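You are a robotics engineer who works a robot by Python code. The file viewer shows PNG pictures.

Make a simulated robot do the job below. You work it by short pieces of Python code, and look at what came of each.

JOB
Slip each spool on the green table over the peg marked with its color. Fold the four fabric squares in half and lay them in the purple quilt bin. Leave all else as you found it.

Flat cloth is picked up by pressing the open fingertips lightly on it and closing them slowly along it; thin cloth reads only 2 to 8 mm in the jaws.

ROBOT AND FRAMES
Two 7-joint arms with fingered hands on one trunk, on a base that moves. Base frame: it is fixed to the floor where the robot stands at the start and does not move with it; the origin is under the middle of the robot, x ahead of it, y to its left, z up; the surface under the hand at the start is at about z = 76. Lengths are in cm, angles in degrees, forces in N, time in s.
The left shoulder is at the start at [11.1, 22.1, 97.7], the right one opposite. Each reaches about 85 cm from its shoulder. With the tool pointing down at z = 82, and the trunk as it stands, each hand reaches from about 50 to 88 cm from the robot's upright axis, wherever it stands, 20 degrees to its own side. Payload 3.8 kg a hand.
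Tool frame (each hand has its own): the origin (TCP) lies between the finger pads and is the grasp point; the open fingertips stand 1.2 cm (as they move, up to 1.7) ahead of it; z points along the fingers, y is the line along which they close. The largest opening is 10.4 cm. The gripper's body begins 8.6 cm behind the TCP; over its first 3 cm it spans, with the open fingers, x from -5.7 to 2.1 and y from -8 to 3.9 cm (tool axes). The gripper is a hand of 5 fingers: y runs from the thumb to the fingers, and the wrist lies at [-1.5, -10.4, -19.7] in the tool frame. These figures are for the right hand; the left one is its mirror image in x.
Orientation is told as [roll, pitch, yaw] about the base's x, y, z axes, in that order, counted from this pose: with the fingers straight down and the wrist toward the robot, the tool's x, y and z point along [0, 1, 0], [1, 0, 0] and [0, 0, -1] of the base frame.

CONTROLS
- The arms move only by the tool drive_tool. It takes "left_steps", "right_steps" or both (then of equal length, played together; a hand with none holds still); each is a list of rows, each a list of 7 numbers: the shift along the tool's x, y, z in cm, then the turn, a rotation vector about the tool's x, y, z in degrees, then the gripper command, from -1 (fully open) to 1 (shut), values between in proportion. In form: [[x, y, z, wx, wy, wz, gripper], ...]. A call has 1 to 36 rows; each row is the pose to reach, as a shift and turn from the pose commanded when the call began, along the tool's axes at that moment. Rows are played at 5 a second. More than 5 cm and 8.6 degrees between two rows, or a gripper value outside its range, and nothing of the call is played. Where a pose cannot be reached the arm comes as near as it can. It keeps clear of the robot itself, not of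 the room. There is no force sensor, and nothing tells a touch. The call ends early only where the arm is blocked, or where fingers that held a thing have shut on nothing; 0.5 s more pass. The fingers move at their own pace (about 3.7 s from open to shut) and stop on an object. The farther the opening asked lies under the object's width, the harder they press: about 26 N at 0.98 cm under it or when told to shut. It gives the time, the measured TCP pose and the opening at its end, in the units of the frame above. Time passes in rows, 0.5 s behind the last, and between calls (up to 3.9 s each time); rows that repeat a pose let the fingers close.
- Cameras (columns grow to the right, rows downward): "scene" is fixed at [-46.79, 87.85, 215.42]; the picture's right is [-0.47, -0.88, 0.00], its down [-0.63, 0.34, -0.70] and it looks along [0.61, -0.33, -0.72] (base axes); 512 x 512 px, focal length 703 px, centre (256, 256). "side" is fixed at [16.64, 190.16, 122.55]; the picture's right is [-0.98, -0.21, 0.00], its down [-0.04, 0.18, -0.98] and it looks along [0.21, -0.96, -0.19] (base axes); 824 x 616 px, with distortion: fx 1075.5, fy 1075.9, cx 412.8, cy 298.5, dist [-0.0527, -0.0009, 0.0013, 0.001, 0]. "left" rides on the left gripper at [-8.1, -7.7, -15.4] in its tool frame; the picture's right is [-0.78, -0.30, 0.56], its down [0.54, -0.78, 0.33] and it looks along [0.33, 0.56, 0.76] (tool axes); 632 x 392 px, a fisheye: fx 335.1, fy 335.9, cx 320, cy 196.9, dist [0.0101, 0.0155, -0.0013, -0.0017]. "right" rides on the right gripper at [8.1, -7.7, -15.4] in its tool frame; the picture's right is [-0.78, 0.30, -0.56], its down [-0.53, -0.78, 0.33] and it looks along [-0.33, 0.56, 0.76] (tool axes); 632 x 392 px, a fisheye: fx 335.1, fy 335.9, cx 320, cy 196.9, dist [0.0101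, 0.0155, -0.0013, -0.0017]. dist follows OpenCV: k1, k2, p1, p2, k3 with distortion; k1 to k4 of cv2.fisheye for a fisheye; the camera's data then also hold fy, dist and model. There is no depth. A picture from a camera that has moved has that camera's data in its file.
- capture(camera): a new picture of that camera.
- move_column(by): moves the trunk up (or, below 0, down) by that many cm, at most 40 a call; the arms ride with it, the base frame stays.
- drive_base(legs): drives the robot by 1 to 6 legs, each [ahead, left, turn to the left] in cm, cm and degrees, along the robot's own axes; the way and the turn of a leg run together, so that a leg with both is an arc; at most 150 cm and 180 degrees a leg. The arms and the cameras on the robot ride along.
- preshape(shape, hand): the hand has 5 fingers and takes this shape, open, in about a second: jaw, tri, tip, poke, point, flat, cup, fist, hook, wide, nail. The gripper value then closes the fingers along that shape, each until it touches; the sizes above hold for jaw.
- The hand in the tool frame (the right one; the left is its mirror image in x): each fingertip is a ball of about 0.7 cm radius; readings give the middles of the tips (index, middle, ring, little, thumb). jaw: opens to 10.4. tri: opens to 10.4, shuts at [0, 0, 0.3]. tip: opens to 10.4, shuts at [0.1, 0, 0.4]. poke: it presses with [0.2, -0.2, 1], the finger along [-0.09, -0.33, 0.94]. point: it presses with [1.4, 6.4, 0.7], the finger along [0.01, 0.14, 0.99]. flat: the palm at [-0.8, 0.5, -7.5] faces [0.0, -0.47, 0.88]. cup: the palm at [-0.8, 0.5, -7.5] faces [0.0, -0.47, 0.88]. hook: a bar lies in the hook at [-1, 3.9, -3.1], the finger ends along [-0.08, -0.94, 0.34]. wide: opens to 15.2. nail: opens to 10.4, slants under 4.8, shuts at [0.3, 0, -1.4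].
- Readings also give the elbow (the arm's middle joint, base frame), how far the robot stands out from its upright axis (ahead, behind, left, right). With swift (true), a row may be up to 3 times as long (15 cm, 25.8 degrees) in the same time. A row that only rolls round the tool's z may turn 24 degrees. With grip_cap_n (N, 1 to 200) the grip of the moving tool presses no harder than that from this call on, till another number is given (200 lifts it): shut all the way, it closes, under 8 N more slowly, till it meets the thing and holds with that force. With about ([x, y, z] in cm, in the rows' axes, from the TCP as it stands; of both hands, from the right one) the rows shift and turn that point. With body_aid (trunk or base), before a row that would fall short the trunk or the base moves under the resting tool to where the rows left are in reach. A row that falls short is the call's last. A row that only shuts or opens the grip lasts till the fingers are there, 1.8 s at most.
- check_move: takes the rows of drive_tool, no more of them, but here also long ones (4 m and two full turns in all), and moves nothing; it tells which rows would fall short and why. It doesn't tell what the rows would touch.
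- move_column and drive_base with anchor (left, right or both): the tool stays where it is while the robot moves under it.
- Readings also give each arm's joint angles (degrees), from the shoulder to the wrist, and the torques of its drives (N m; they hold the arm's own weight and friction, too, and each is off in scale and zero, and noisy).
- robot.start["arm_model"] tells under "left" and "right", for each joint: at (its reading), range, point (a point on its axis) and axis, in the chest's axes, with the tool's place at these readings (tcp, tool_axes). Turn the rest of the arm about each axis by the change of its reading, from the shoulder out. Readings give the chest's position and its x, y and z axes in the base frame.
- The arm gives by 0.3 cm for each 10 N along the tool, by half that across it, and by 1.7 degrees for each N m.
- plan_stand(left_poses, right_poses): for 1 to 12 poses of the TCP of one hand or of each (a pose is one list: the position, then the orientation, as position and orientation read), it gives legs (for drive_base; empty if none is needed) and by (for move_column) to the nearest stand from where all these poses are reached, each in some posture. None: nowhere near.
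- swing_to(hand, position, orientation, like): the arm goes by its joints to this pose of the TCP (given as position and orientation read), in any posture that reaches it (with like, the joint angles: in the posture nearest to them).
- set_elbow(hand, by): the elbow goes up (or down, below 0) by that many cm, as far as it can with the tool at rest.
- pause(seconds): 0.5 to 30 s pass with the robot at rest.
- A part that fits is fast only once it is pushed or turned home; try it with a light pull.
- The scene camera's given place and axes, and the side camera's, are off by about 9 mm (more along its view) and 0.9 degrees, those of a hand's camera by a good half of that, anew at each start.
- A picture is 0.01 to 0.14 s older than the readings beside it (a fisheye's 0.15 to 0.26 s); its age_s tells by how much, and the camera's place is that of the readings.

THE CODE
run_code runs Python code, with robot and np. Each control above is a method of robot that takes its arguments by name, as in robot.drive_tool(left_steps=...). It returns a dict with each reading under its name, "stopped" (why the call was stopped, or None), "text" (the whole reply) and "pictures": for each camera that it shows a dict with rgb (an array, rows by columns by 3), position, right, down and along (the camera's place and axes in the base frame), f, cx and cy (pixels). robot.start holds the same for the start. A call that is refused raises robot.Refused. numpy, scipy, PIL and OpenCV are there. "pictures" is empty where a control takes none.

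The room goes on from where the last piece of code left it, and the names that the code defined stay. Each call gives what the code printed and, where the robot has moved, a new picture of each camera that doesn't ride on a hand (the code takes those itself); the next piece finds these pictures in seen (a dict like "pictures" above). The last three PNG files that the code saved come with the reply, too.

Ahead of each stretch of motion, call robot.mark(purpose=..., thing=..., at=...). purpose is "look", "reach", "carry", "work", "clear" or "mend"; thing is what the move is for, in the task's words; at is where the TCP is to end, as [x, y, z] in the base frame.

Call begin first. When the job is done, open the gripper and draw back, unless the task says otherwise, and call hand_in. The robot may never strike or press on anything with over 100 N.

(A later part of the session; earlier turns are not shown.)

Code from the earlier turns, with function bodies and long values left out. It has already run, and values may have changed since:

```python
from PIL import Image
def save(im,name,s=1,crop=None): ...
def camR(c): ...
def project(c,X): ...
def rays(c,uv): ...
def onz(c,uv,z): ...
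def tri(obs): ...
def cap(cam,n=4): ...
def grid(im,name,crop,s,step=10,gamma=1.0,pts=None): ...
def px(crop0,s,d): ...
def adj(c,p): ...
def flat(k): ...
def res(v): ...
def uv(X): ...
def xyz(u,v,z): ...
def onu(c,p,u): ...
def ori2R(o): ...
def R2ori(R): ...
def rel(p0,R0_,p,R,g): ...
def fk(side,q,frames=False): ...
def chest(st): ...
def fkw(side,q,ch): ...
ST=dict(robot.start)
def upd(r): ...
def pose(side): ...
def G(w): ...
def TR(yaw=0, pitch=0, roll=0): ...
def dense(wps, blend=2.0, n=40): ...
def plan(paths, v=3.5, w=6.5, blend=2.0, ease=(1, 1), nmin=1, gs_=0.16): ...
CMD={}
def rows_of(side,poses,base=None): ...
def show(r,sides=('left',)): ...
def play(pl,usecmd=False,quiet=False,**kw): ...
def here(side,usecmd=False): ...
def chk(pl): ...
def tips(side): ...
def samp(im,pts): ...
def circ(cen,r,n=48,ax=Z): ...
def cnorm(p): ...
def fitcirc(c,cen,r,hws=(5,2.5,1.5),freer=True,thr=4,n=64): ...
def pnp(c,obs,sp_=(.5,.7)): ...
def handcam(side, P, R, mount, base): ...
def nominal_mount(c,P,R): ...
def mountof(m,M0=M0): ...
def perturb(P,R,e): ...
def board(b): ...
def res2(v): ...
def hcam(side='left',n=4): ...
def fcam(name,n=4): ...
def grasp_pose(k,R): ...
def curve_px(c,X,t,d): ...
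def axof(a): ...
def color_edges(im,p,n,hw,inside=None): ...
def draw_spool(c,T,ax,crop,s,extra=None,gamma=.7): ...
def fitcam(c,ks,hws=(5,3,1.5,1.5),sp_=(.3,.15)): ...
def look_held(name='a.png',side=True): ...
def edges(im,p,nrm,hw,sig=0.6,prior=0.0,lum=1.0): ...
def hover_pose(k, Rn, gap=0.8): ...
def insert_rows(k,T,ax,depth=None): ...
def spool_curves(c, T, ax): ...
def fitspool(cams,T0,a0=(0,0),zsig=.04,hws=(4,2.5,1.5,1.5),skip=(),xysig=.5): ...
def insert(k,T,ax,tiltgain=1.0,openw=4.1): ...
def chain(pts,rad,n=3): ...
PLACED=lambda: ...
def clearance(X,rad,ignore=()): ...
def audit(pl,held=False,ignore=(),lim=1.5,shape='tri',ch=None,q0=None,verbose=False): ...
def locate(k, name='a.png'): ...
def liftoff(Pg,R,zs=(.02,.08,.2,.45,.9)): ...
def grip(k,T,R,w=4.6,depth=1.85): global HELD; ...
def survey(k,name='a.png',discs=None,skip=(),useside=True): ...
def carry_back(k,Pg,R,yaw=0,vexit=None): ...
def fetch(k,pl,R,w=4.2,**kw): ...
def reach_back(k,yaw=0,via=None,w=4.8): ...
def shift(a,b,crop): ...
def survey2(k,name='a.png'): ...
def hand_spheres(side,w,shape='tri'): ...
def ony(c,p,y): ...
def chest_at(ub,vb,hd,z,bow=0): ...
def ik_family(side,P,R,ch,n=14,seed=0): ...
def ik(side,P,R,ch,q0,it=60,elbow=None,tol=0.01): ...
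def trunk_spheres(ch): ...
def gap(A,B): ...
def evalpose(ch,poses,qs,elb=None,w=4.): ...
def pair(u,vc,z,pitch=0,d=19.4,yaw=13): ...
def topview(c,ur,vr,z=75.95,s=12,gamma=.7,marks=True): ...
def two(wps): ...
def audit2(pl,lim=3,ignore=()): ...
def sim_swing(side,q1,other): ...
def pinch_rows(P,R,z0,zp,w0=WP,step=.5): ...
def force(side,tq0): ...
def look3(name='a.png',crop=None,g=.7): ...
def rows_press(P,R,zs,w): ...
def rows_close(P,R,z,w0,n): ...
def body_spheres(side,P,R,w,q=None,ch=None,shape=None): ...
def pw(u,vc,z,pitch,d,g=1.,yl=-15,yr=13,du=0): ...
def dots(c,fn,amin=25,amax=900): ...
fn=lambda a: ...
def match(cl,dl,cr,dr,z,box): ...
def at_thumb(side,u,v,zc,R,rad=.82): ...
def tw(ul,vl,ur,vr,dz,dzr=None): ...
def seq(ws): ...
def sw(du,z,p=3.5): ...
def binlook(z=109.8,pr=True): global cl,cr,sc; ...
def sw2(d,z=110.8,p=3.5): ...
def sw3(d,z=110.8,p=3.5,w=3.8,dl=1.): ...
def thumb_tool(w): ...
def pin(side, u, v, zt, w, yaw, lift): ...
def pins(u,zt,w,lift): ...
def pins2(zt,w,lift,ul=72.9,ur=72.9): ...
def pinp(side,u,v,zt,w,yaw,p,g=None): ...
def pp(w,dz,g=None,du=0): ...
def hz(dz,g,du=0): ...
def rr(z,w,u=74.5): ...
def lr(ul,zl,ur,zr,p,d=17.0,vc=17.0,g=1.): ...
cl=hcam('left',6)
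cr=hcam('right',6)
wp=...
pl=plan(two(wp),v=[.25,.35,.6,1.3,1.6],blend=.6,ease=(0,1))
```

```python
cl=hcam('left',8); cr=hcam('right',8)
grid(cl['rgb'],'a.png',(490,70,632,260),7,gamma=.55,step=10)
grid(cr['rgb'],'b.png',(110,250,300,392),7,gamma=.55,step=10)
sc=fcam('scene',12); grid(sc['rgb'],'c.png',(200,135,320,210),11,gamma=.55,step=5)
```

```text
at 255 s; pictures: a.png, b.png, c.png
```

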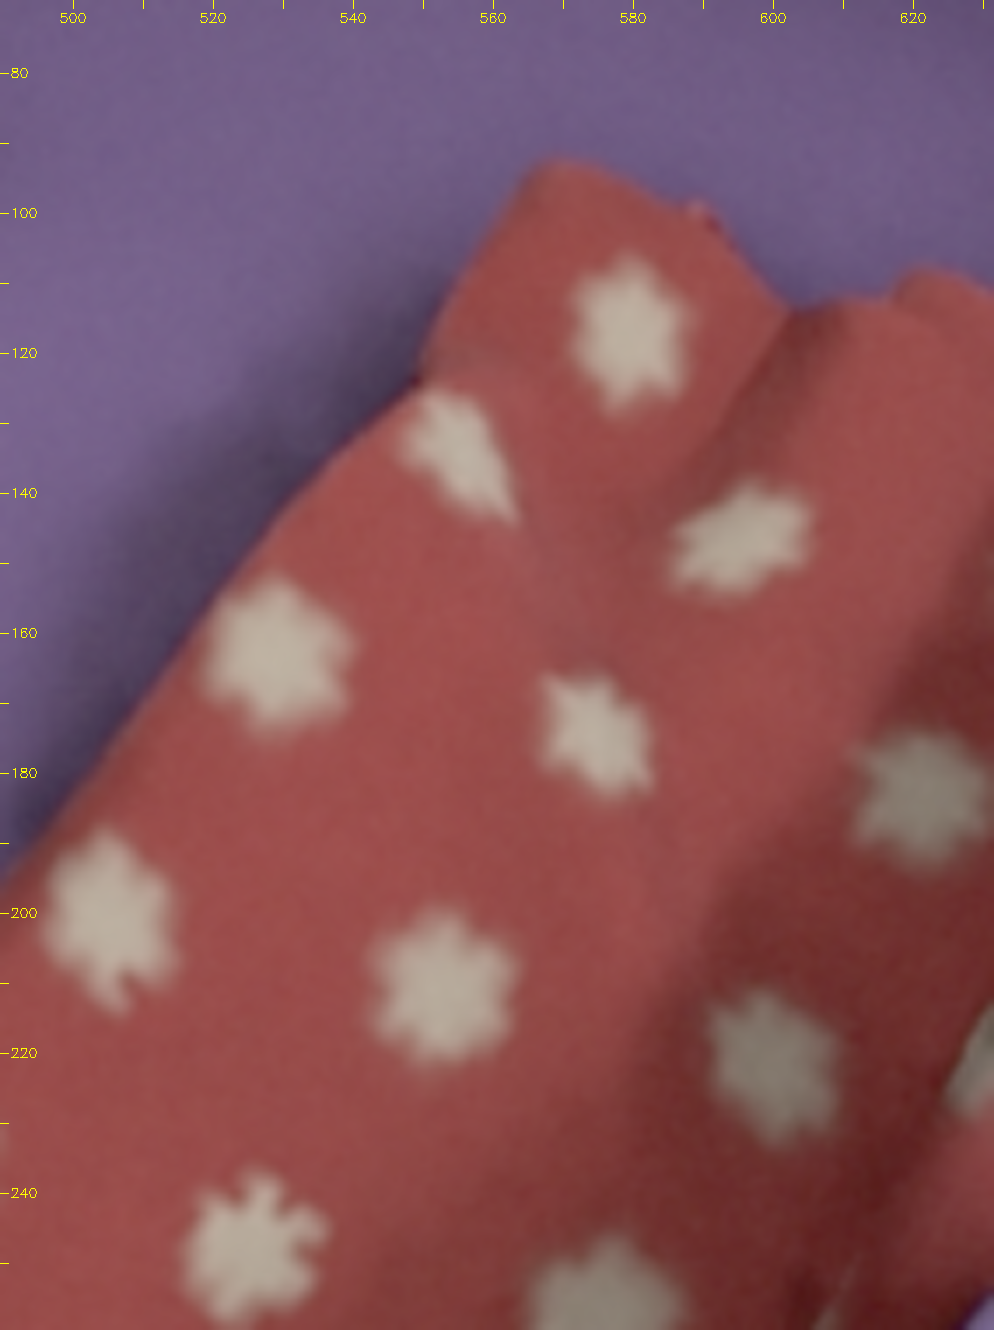

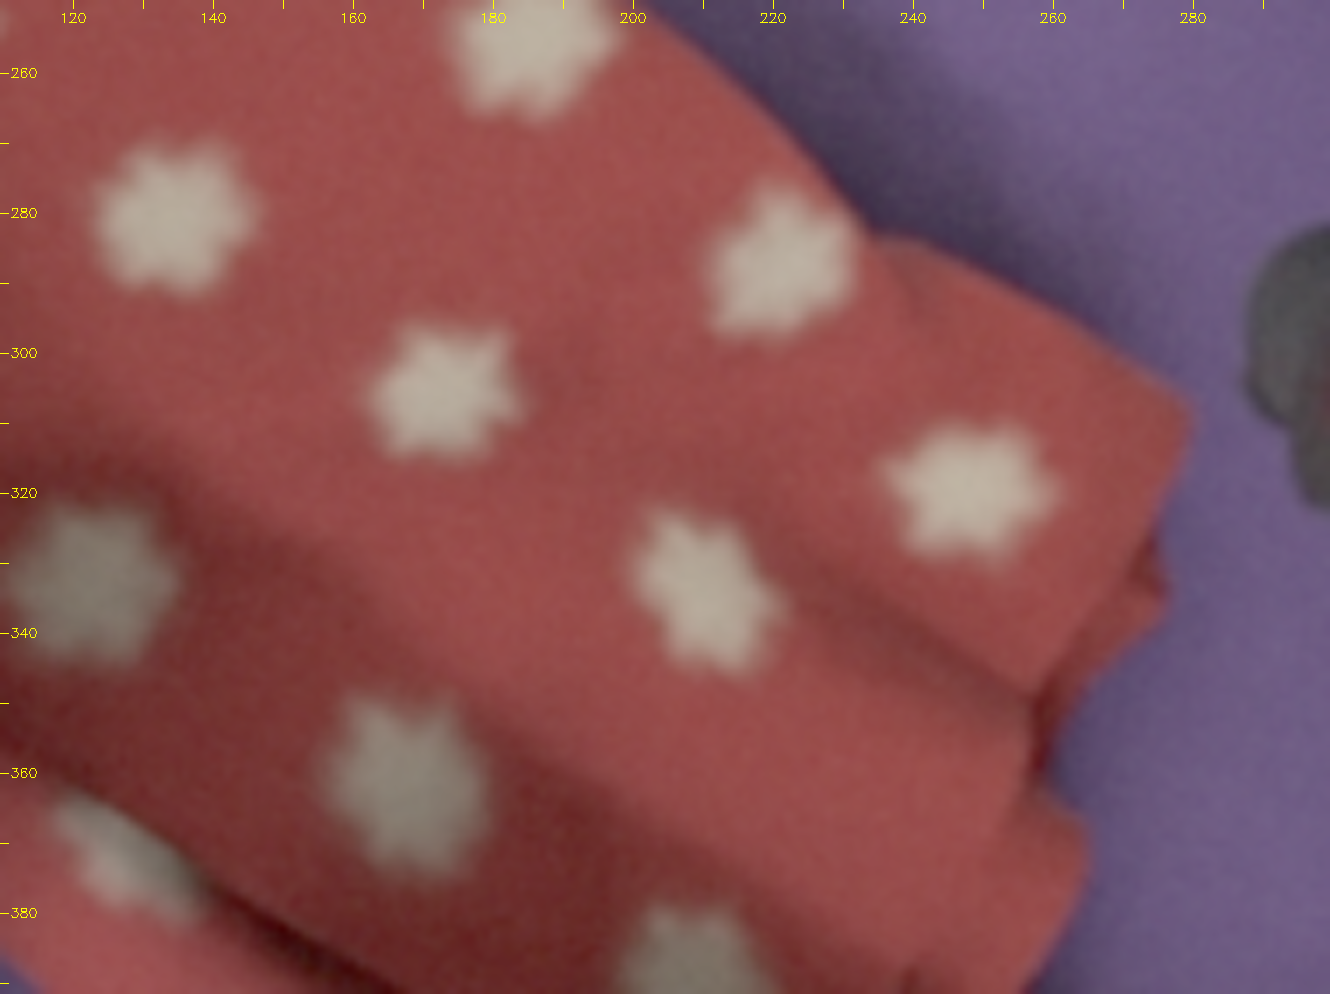

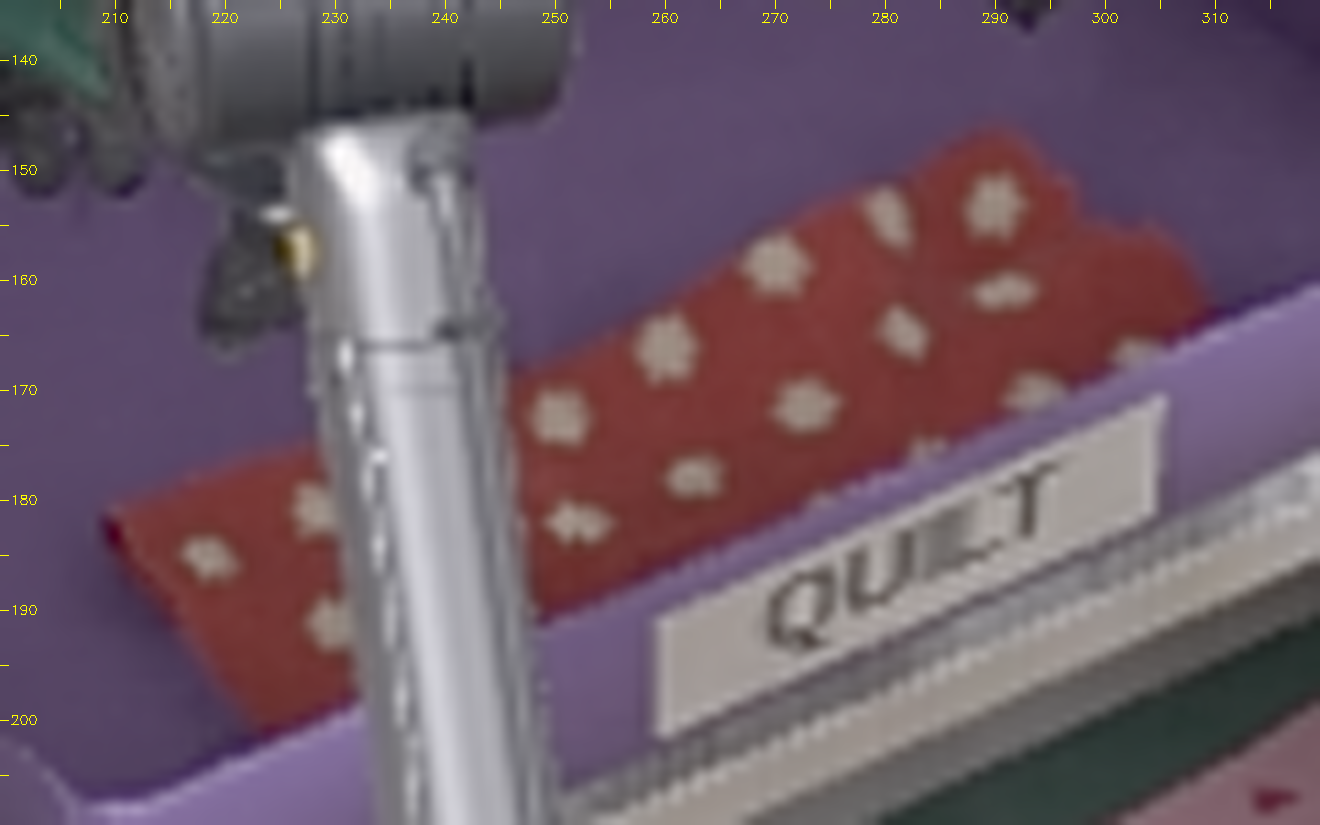

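```python
def pins3(ul,ur,zl,zr,w,lift): return (pin('left',ul,26.2,zl,w,-14,lift),pin('right',ur,6.6,zr,w,13,lift))
wp=[(here('left'),here('right')),pins3(66.5,66.6,112.6,112.6,3.0,.9),pins3(66.4,66.5,110.6,110.6,3.0,.9)]
a=plan(two(wp),v=[1.7,.9],blend=.8,ease=(1,0))
b=seq([pins3(66.4,66.5,110.25,110.2,3.0,.9),pins3(66.4,66.5,110.0,109.93,3.0,.9)]+[pins3(66.4+d,66.5+d*1.15,109.98,109.9,3.0,.9) for d in (.3,.9,1.6,2.3,2.9,3.2)])
c_=seq([pins3(69.6,70.2,110.6,110.6,3.0,.9),pins3(69.2,69.9,111.6,111.6,3.0,.7),pins3(68.4,69.2,112.2,112.2,3.0,.5),pins3(68.0,68.8,112.3,112.3,3.0,.4)])
pl={k:a[k]+b[k]+c_[k] for k in a}; audit2(pl,2.5); print(chk(pl))
robot.mark(purpose='mend',thing='red fabric square',at=list(map(float,b['right'][-1][0])))
r=play(pl)
binlook(109.6,True)
Image.fromarray(np.hstack([topview(c,(58,84),(-2,34),z=109.3,s=20,gamma=.5) for c in (cl,cr)])).save('c.png')
```

```text
19 rows; ik err 0.0 {'l:shelf': (0.5, 9), 'l:binF': (0.4, 8), 'l:binfloor': (0.2, 9), 'r:shelf': (0.5, 14), 'r:binF': (0.5, 8), 'r:binfloor': (0.2, 14)}
   left q min [ 69.  15. -25.  70.  31. -91.   6.] max [ 82.  19. -23.  87.  33. -83.  12.] elbow end [ 35.  39. 110.]
   right q min [ 91.  14. -63.  61.  49. -77.  28.] max [ 99.  23. -60.  80.  55. -70.  38.] elbow end [ 35. -16. 118.]
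every row is in reach
t 259.0 stopped: None
  left uvz [ 70.05  25.58 112.91] ori [-0.1, -6.1, -8.3] w 2.9 elbow [ 34.9  39.5 110.2] q [79.4, 15.3, -25.4, 71.9, 34.0, -91.4, 8.6]
  right uvz [ 71.     7.12 112.79] ori [0.0, -6.5, 19.0] w 3.07 elbow [ 35.4 -16.  118. ] q [97.6, 14.2, -61.6, 61.6, 54.6, -76.9, 28.6]
[ 69.19   8.73 109.55   0.5 ]
[ 71.64   7.83 110.65   0.2 ]
[ 68.29  14.67 110.01   0.5 ]
[ 68.75  11.7  109.67   0.6 ]
[ 71.57  13.22 110.27   0.7 ]
[ 71.74  10.5  110.75   0.7 ]
[ 74.66  11.86 111.16   1.1 ]
[ 74.67  14.8  110.38   1.  ]
[ 68.28  17.74 109.8    0.5 ]
[ 68.57  20.88 109.35   0.3 ]
[ 71.4   19.34 109.87   0.8 ]
[ 71.44  16.25 109.79   0.7 ]
[ 74.45  20.74 110.23   1.2 ]
[ 74.45  17.76 110.06   0.9 ]
[ 68.74  24.07 109.14   0.4 ]
[ 71.64  25.37 109.34   0.9 ]
[ 71.67  22.3  109.31   0.8 ]
[ 74.68  23.79 109.71   1.3 ]
at 259 s; pictures: scene, side, a.png, b.png, c.png
```

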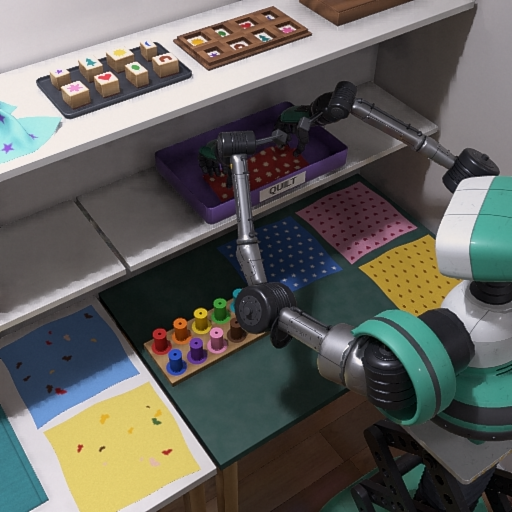

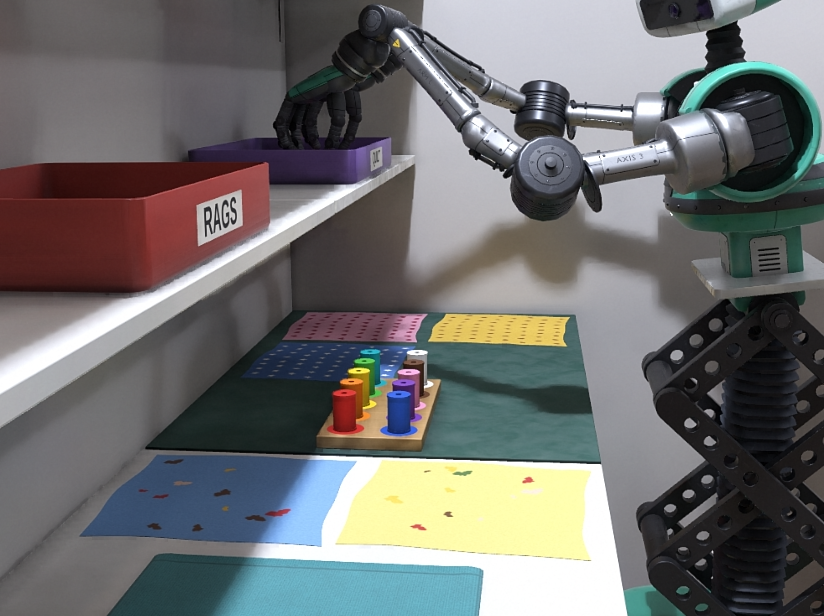

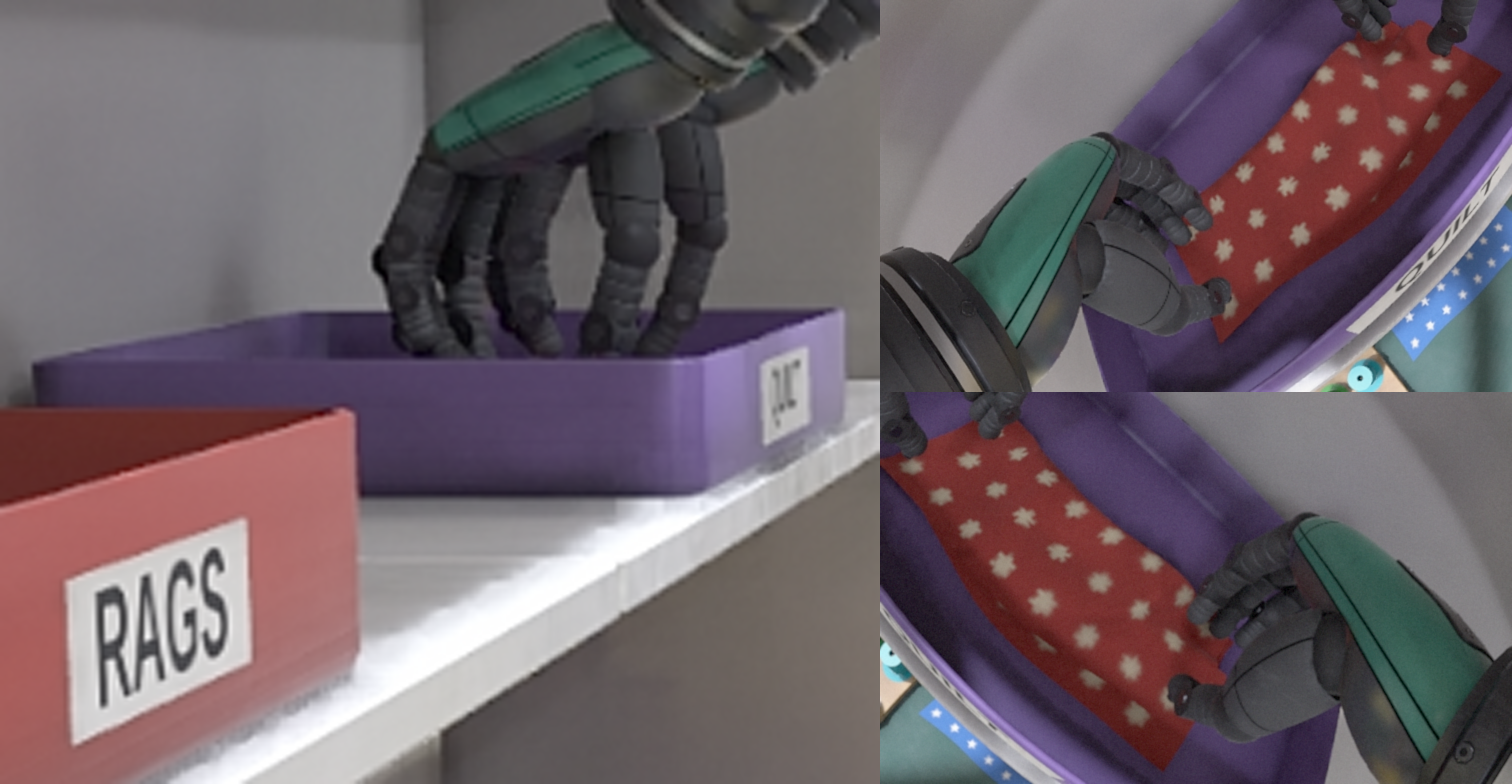

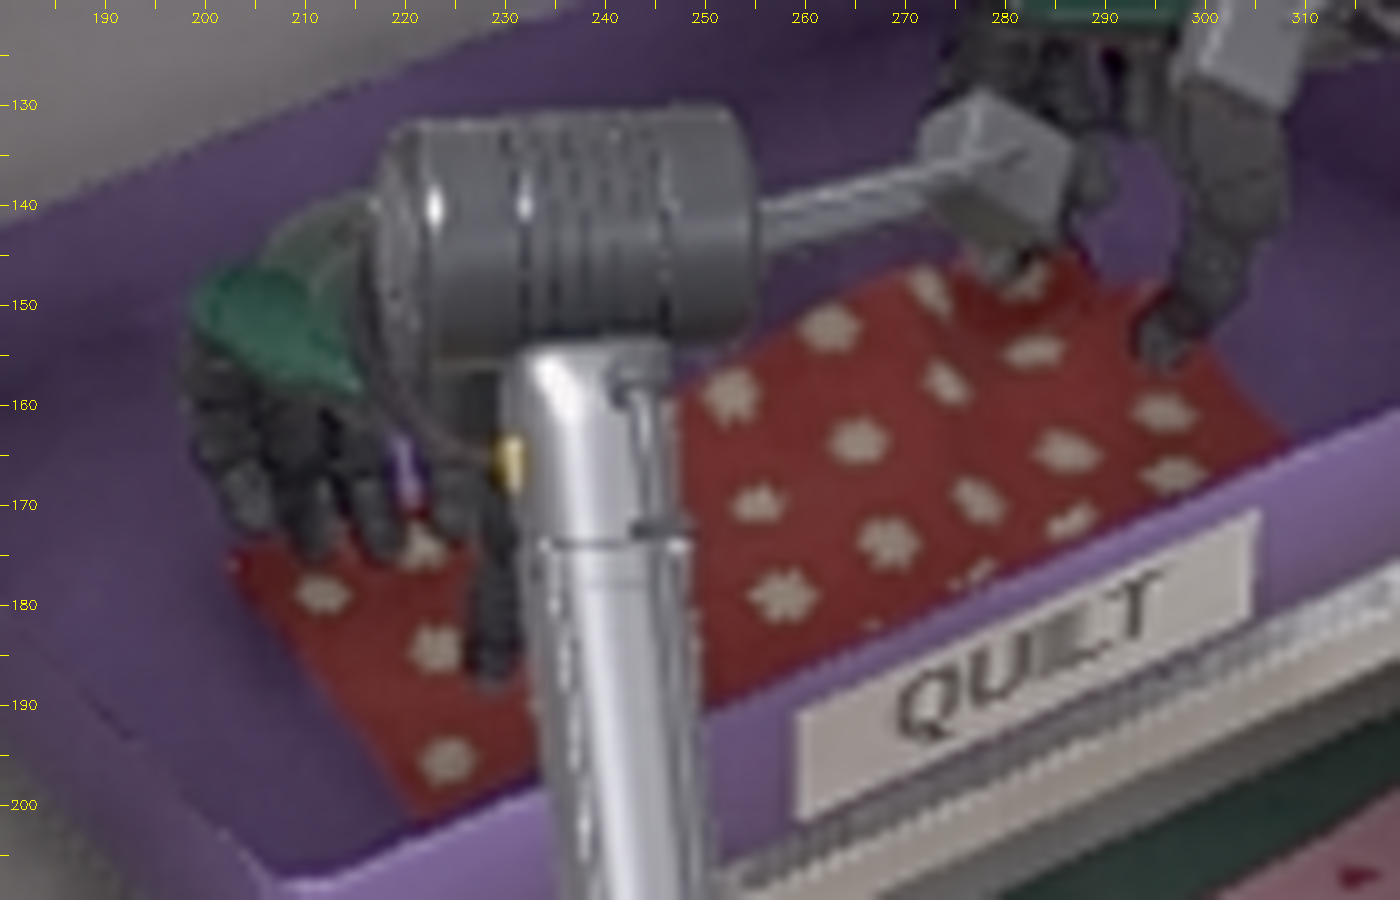

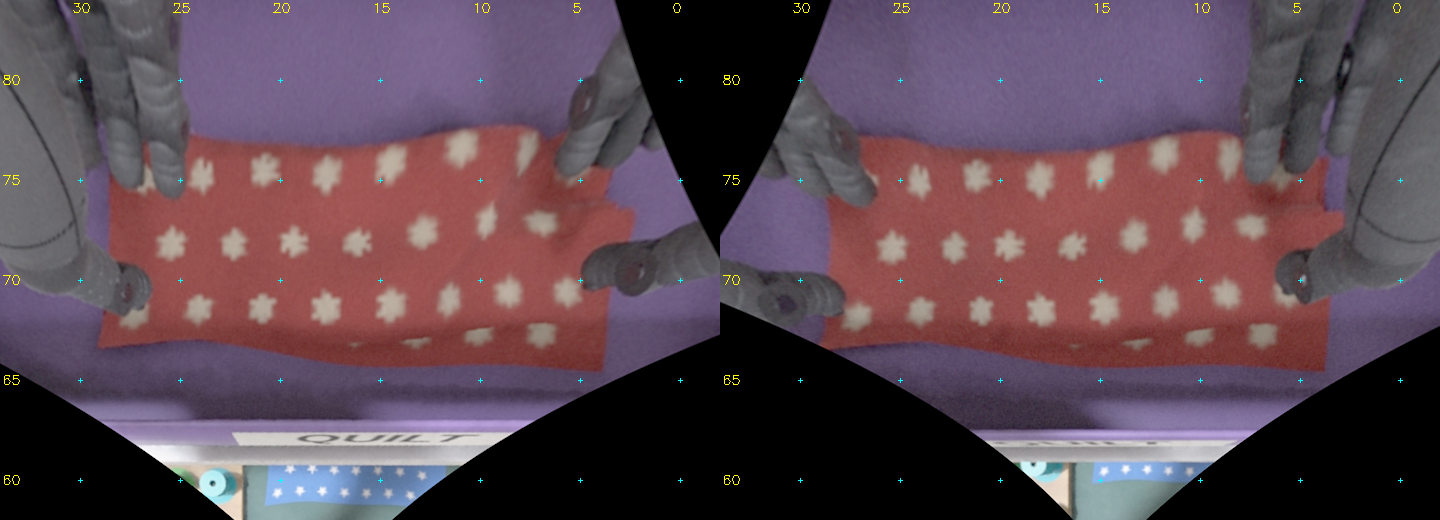

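```python
def fing_tool(w): return np.array([0,w/2+.72,.37])
def fpin(side,u,v,zt,w,yaw,p=1.3,g=None):
    # finger balls stay at (u,v,zt)
    R=TR(yaw,p); return (xyz(u,v,zt)-R@fing_tool(w),R,G(w) if g is None else g)
def fp(w,dz,g=None): return (fpin('left',72.3,25.0,110.03+dz,w,-14,g=g),fpin('right',72.9,7.5,109.93+dz,w,13,g=g))
a=seq([fp(3.1,2.0),fp(3.1,1.2),fp(3.1,.5)])
b=seq([fp(3.1,.15),fp(3.1,0)])
c_=seq([fp(2.7,0),fp(2.3,0),fp(1.9,.04),fp(1.5,.12)])
audit2({k:a[k]+b[k]+c_[k] for k in a},2.5)
robot.mark(purpose='mend',thing='red fabric square',at=list(map(float,c_['right'][-1][0])))
r=play(a,quiet=True); tq1={s:np.array(ST[s+'_joint torques']) for s in ('left','right')}
r=play(b,usecmd=True)
for s in ('left','right'): print(s,uv(tips(s))[[0,1,4]].round(2).tolist(),force(s,tq1))
binlook(109.6,False)
```

```text
9 rows; ik err 0.0 {'l:shelf': (0.5, 4), 'l:binfloor': (0.2, 4), 'r:shelf': (0.4, 4), 'r:binfloor': (0.1, 4), 'arms': (1.5, 8)}
   left q min [ 80.  13. -27.  65.  34. -94.   7.] max [ 83.  14. -27.  68.  34. -91.   8.] elbow end [ 35.  38. 111.]
   right q min [ 97.  10. -62.  53.  57. -80.  25.] max [ 99.  12. -62.  57.  57. -78.  26.] elbow end [ 36. -14. 118.]
t 260.8 stopped: None
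  left uvz [ 70.1   25.61 110.5 ] ori [0.1, -1.6, -7.9] w 3.02 elbow [ 34.9  38.9 110.3] q [79.7, 14.3, -26.6, 67.9, 33.8, -92.4, 7.9]
  right uvz [ 70.6    7.02 110.37] ori [0.0, -1.4, 18.9] w 3.22 elbow [ 35.5 -14.9 117.6] q [96.9, 12.1, -61.8, 57.3, 56.1, -78.9, 26.4]
left [[72.11, 24.54, 110.11], [72.67, 26.11, 110.19], [67.9, 26.14, 110.08]] [ 1.  -1.   3.3]
right [[72.72, 8.15, 110.01], [73.06, 6.46, 110.05], [68.4, 6.53, 110.0]] [-0.5 -0.3  1.4]
at 261 s; pictures: scene, side, a.png, b.png, c.png
```

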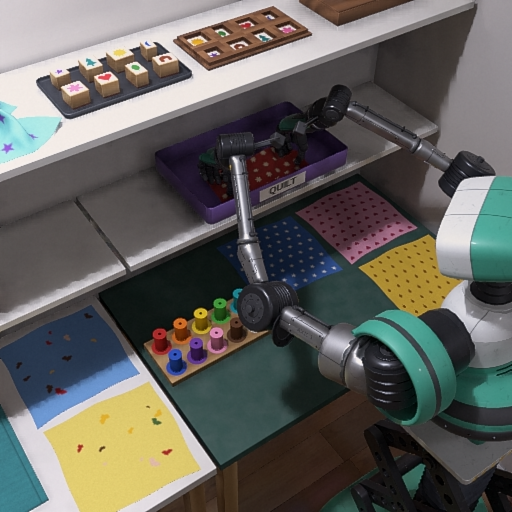

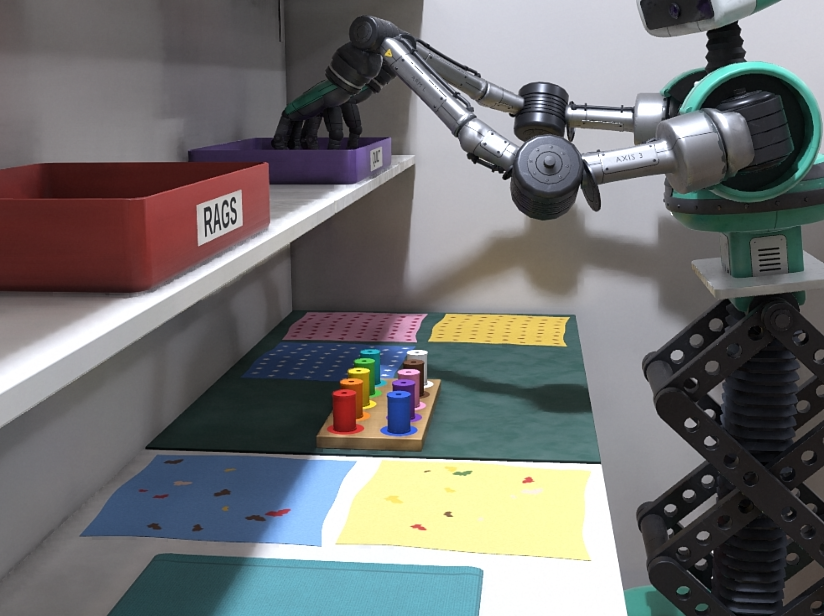

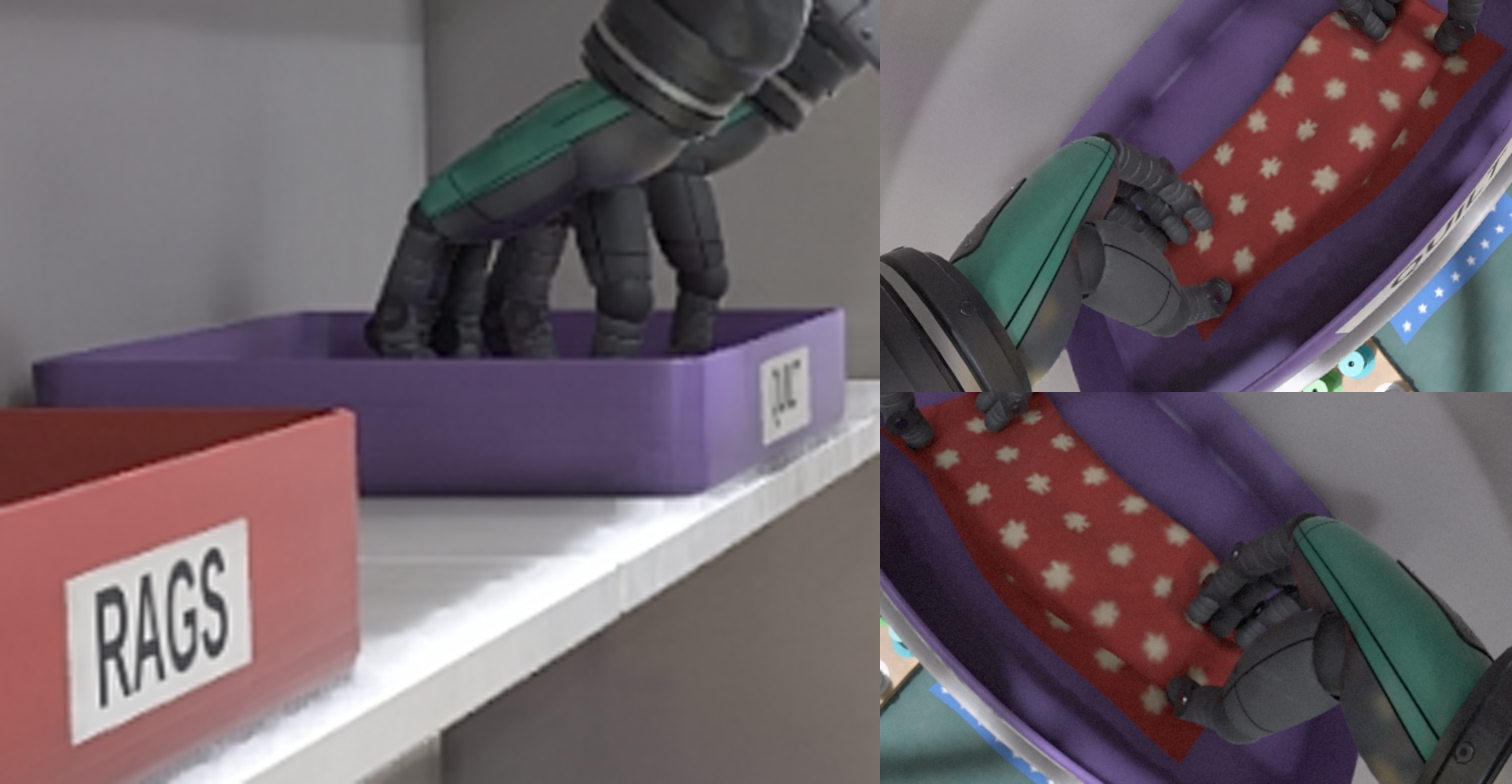

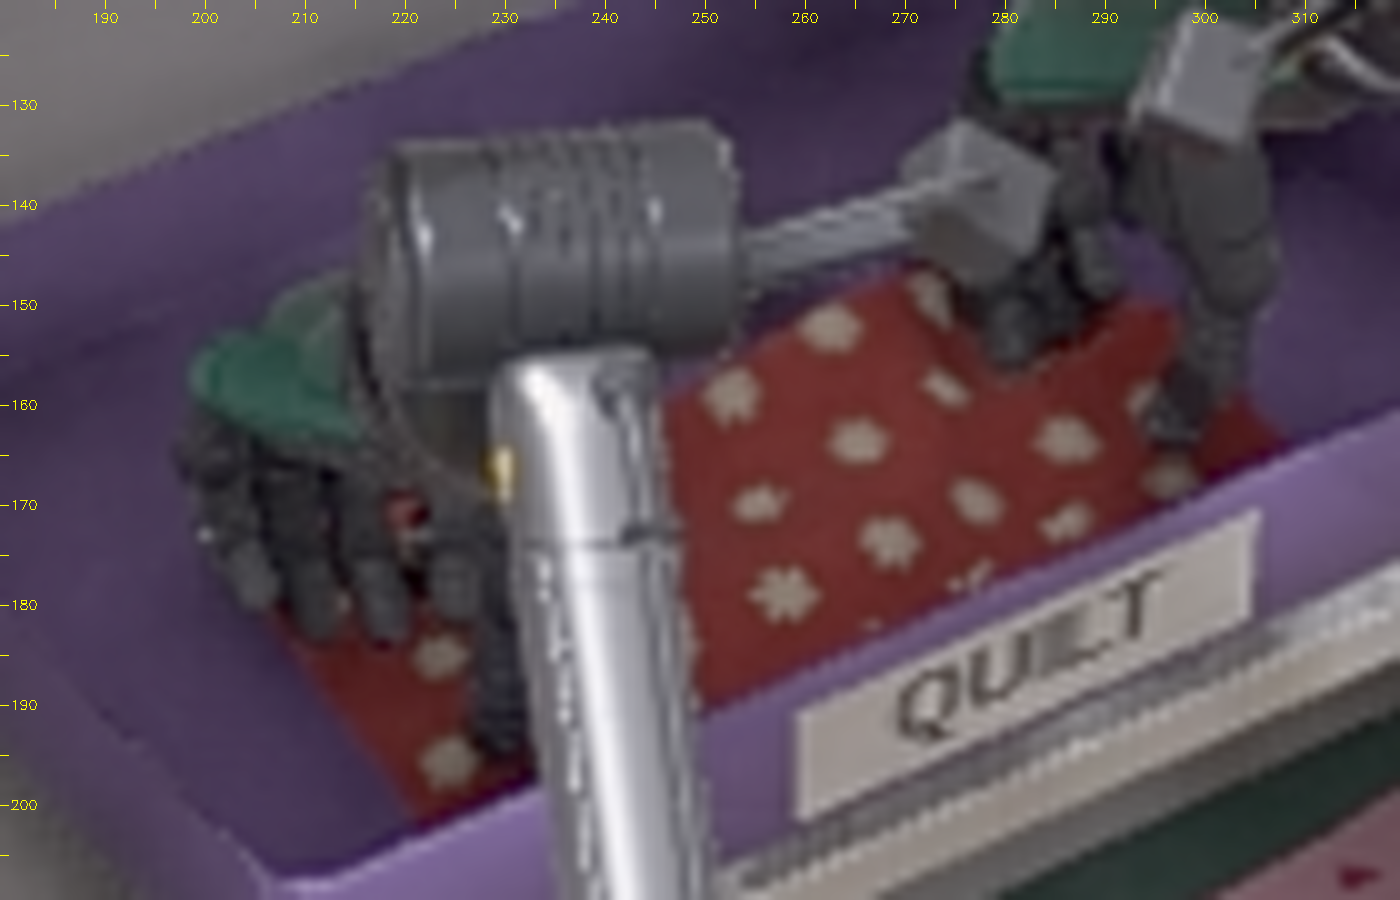

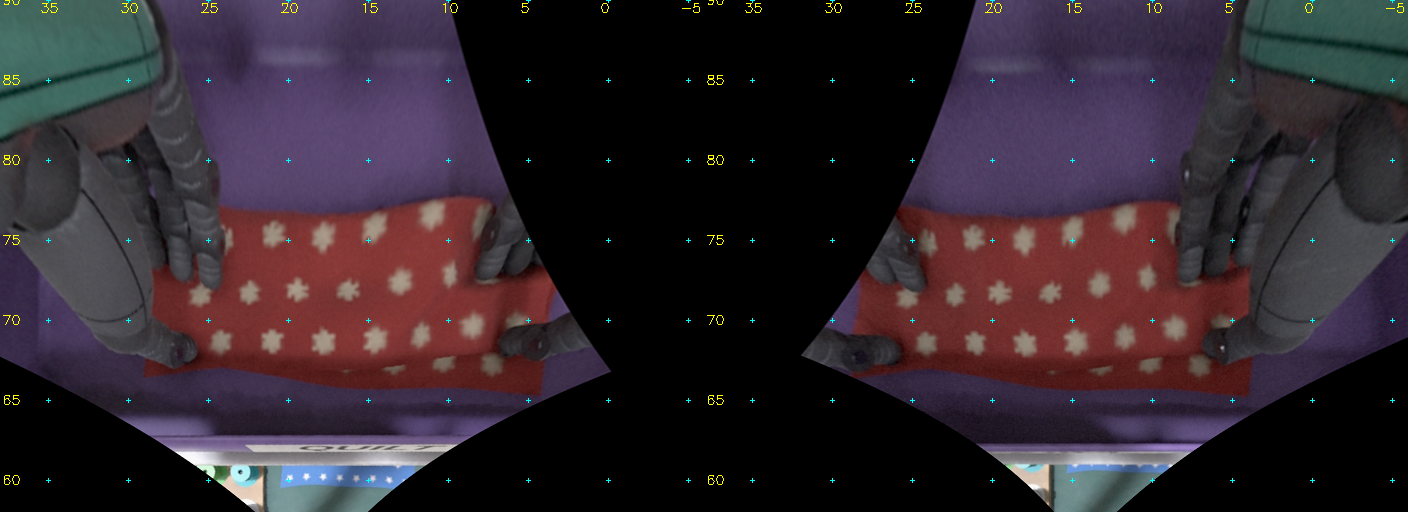

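```python
c_=seq([(fp(w,dz)[0],fp(w,dz-.05)[1]) for w,dz in ((2.7,0),(2.3,0),(1.9,.02),(1.5,.08))])
r=play(c_,usecmd=True)
for s in ('left','right'): print(s,uv(tips(s))[[0,1,4]].round(2).tolist(),force(s,tq1))
def pinchlook():
    global cl,cr
    cl=hcam('left',4); cr=hcam('right',4)
    top=np.hstack([grid(cl['rgb'],None,(250,170,430,330),4,gamma=.6,step=0),grid(cr['rgb'],None,(210,170,390,330),4,gamma=.6,step=0)])
    bot=np.hstack([grid(cr['rgb'],None,(10,0,190,120),4,gamma=.6,step=0),grid(cl['rgb'],None,(440,0,620,120),4,gamma=.6,step=0)])
    Image.fromarray(np.vstack([top,bot])).save('a.png')
pinchlook()
sc=fcam('scene',6); grid(sc['rgb'],'b.png',(180,120,320,210),10,gamma=.6,step=5)
```

```text
t 262.1 stopped: None
  left uvz [ 70.9   25.42 110.42] ori [0.1, -1.6, -7.9] w 1.53 elbow [ 35.2  38.4 110.9] q [80.9, 13.3, -26.9, 64.9, 33.6, -91.2, 7.2]
  right uvz [ 71.43   7.22 110.38] ori [0.0, -1.4, 19.0] w 1.58 elbow [ 35.6 -13.9 118. ] q [97.6, 10.2, -61.7, 53.5, 56.1, -77.9, 24.8]
left [[71.83, 24.56, 110.13], [72.47, 26.16, 110.16], [70.4, 25.26, 110.51]] [ 0.8 -0.3  0.4]
right [[72.28, 8.1, 110.14], [72.88, 6.4, 110.18], [70.94, 7.22, 110.48]] [ 0.3  0.5 -0.5]
at 263 s; pictures: scene, side, a.png, b.png
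```

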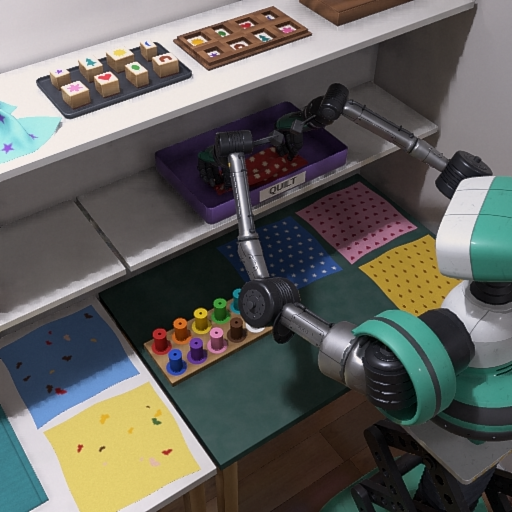

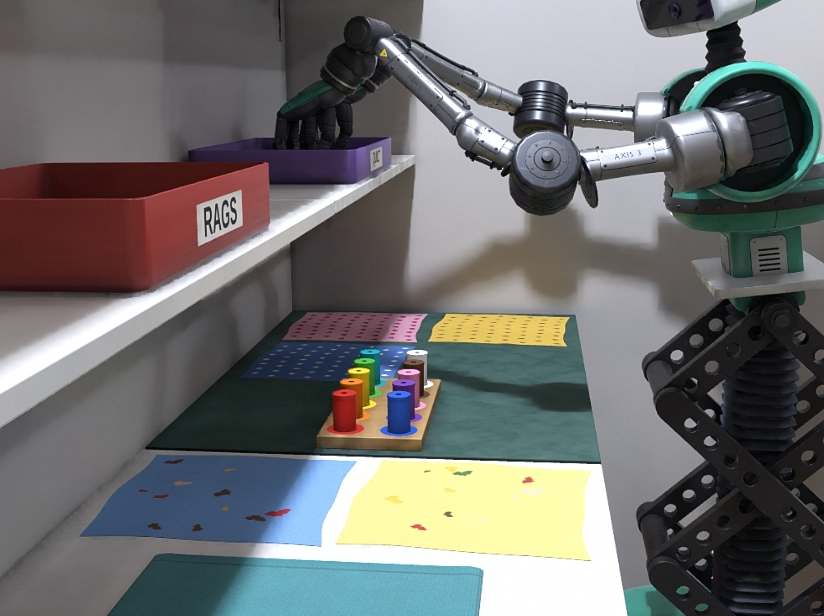

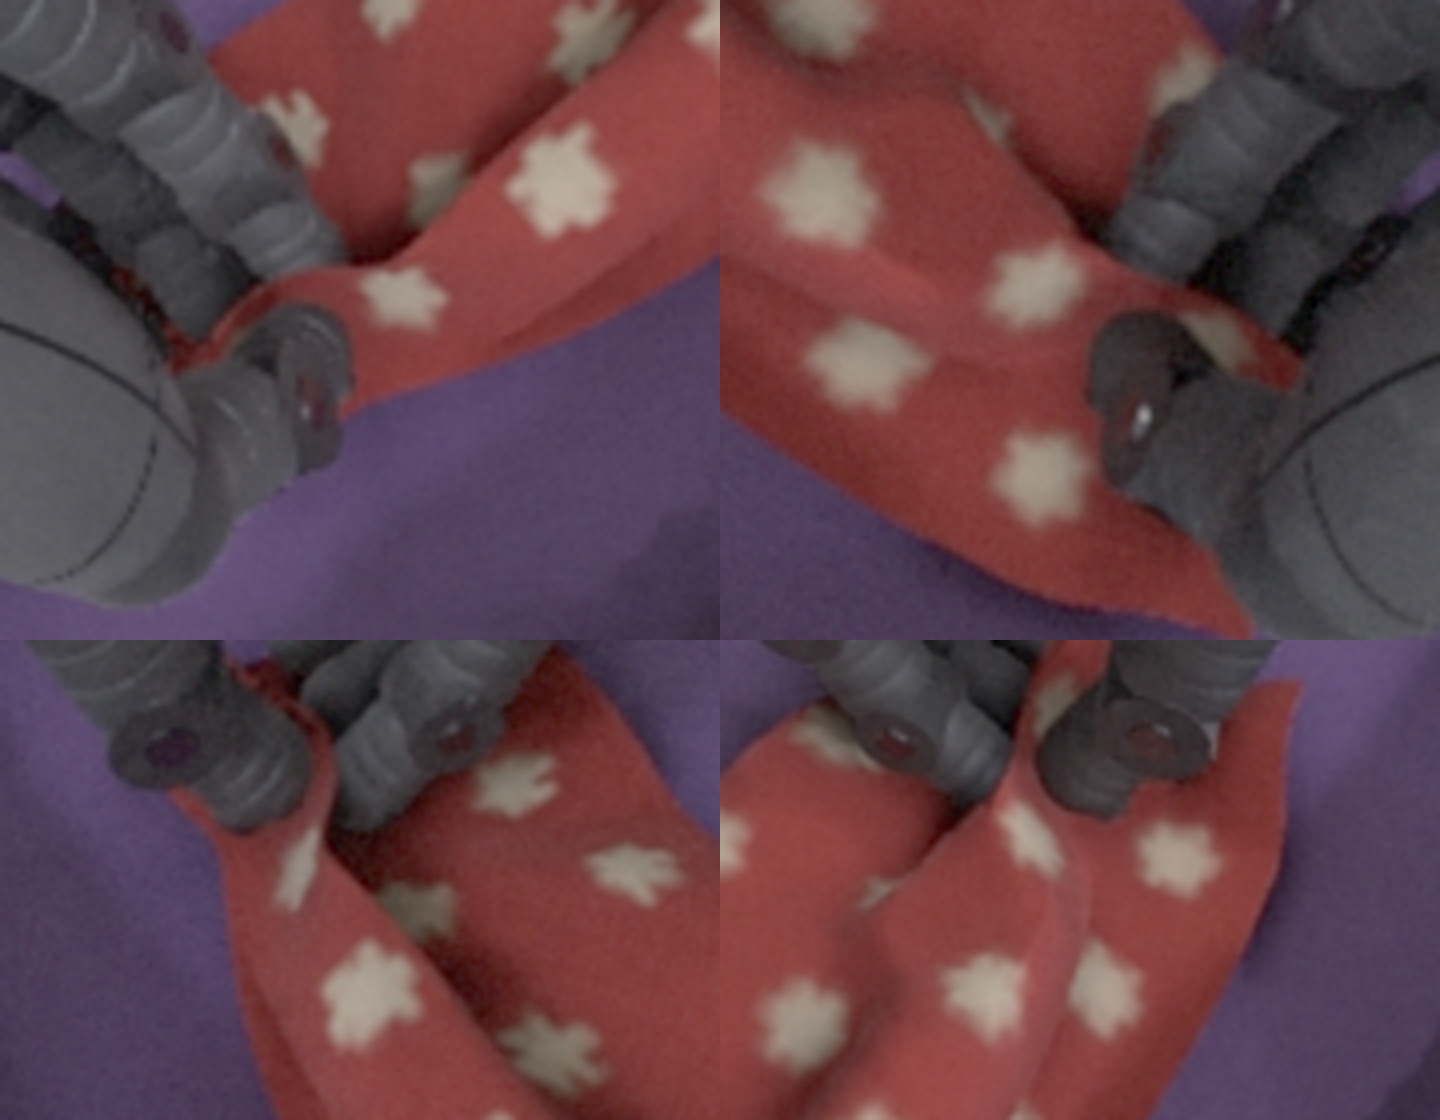

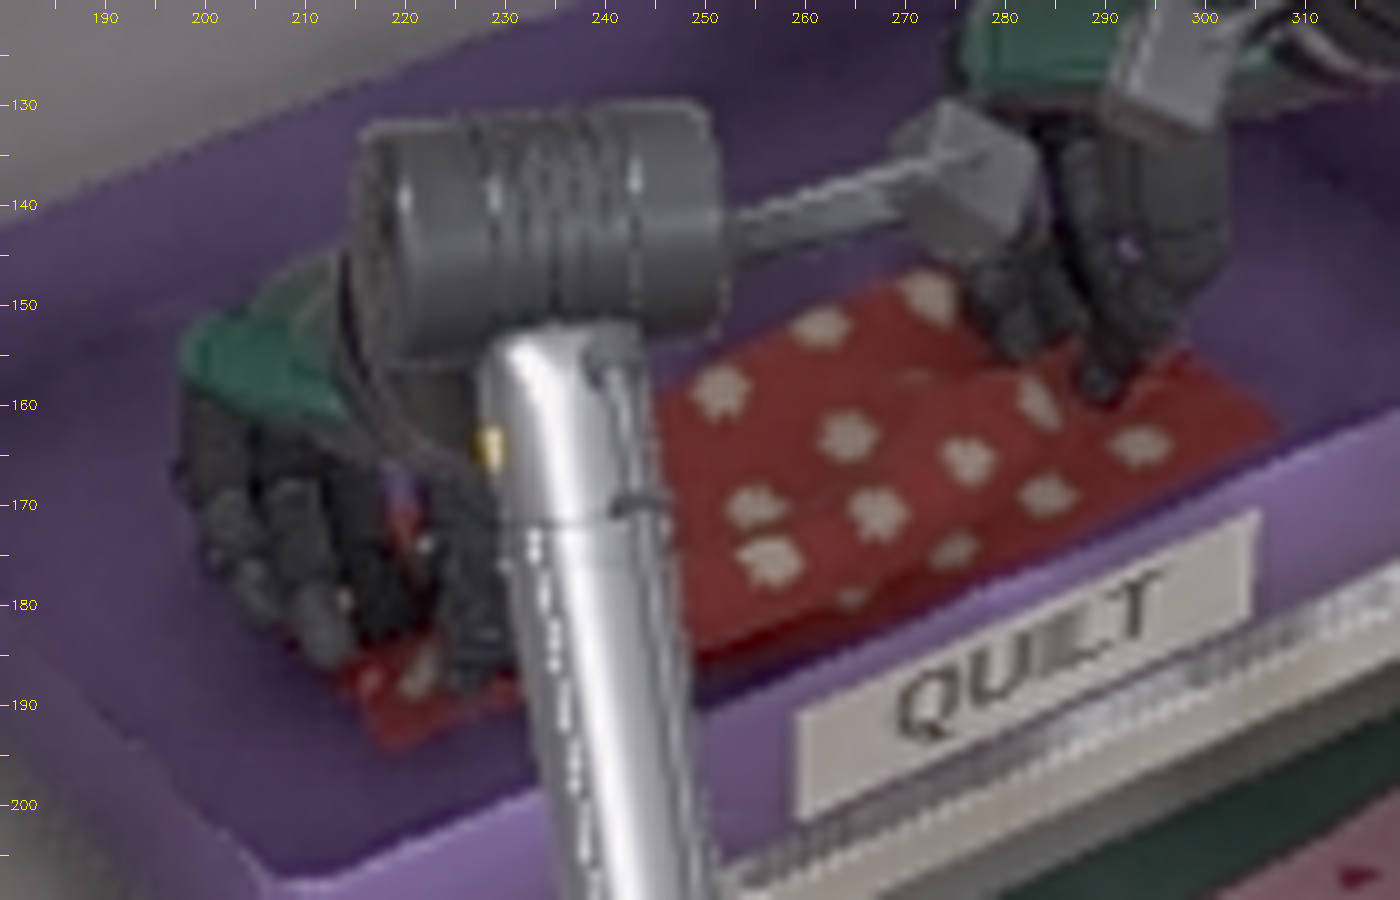

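```python
hold={s:(CMD[s][0].copy(),CMD[s][1]) for s in ('left','right')}
a=seq([hz(0.03,G(.7)),hz(.08,1.),hz(.08,1.)])
wp=[hz(.08,1.),hz(2.0,1.,.2),pw(73,16.3,116,10,18.3,1.,-14,13),pw(74.2,16.3,120.3,18,18.3,1.,-14,13)]
b=plan(two(wp),v=[.9,1.4,1.4],blend=1,ease=(1,1))
pl={k:a[k]+b[k] for k in a}; audit2(pl,3); print(chk(pl))
r=play(pl,usecmd=True)
s,cl,cr=look3('a.png',crop=(200,40,420,236))
sc=fcam('scene',6); grid(sc['rgb'],'b.png',(170,100,320,210),9,gamma=.6,step=5)
```

```text
13 rows; ik err 0.0 {'l:shelf': (0.7, 0), 'l:upper': (2.8, 12), 'l:binfloor': (0.4, 0), 'r:shelf': (0.6, 0), 'r:upper': (2.8, 12), 'r:binfloor': (0.3, 0), 'arms': (1.5, 0)}
   left q min [ 81.  12. -27.  61.  32. -92.   6.] max [ 87.  13. -24.  64.  34. -81.   7.] elbow end [ 36.  38. 114.]
   right q min [ 98.   9. -62.  50.  51. -78.  23.] max [102.  12. -60.  57.  57. -69.  27.] elbow end [ 35. -15. 121.]
every row is in reach
t 266.6 stopped: None
  left uvz [ 74.23  25.56 120.24] ori [0.0, -18.1, -7.9] w 0.57 elbow [ 35.6  38.4 113.8] q [86.8, 13.0, -23.8, 64.3, 31.9, -81.3, 5.8]
  right uvz [ 74.19   7.19 120.34] ori [0.1, -17.8, 19.0] w 0.48 elbow [ 35.2 -15.1 120.9] q [103.4, 12.4, -60.8, 56.1, 52.6, -69.3, 26.8]
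at 267 s; pictures: scene, side, a.png, b.png
```

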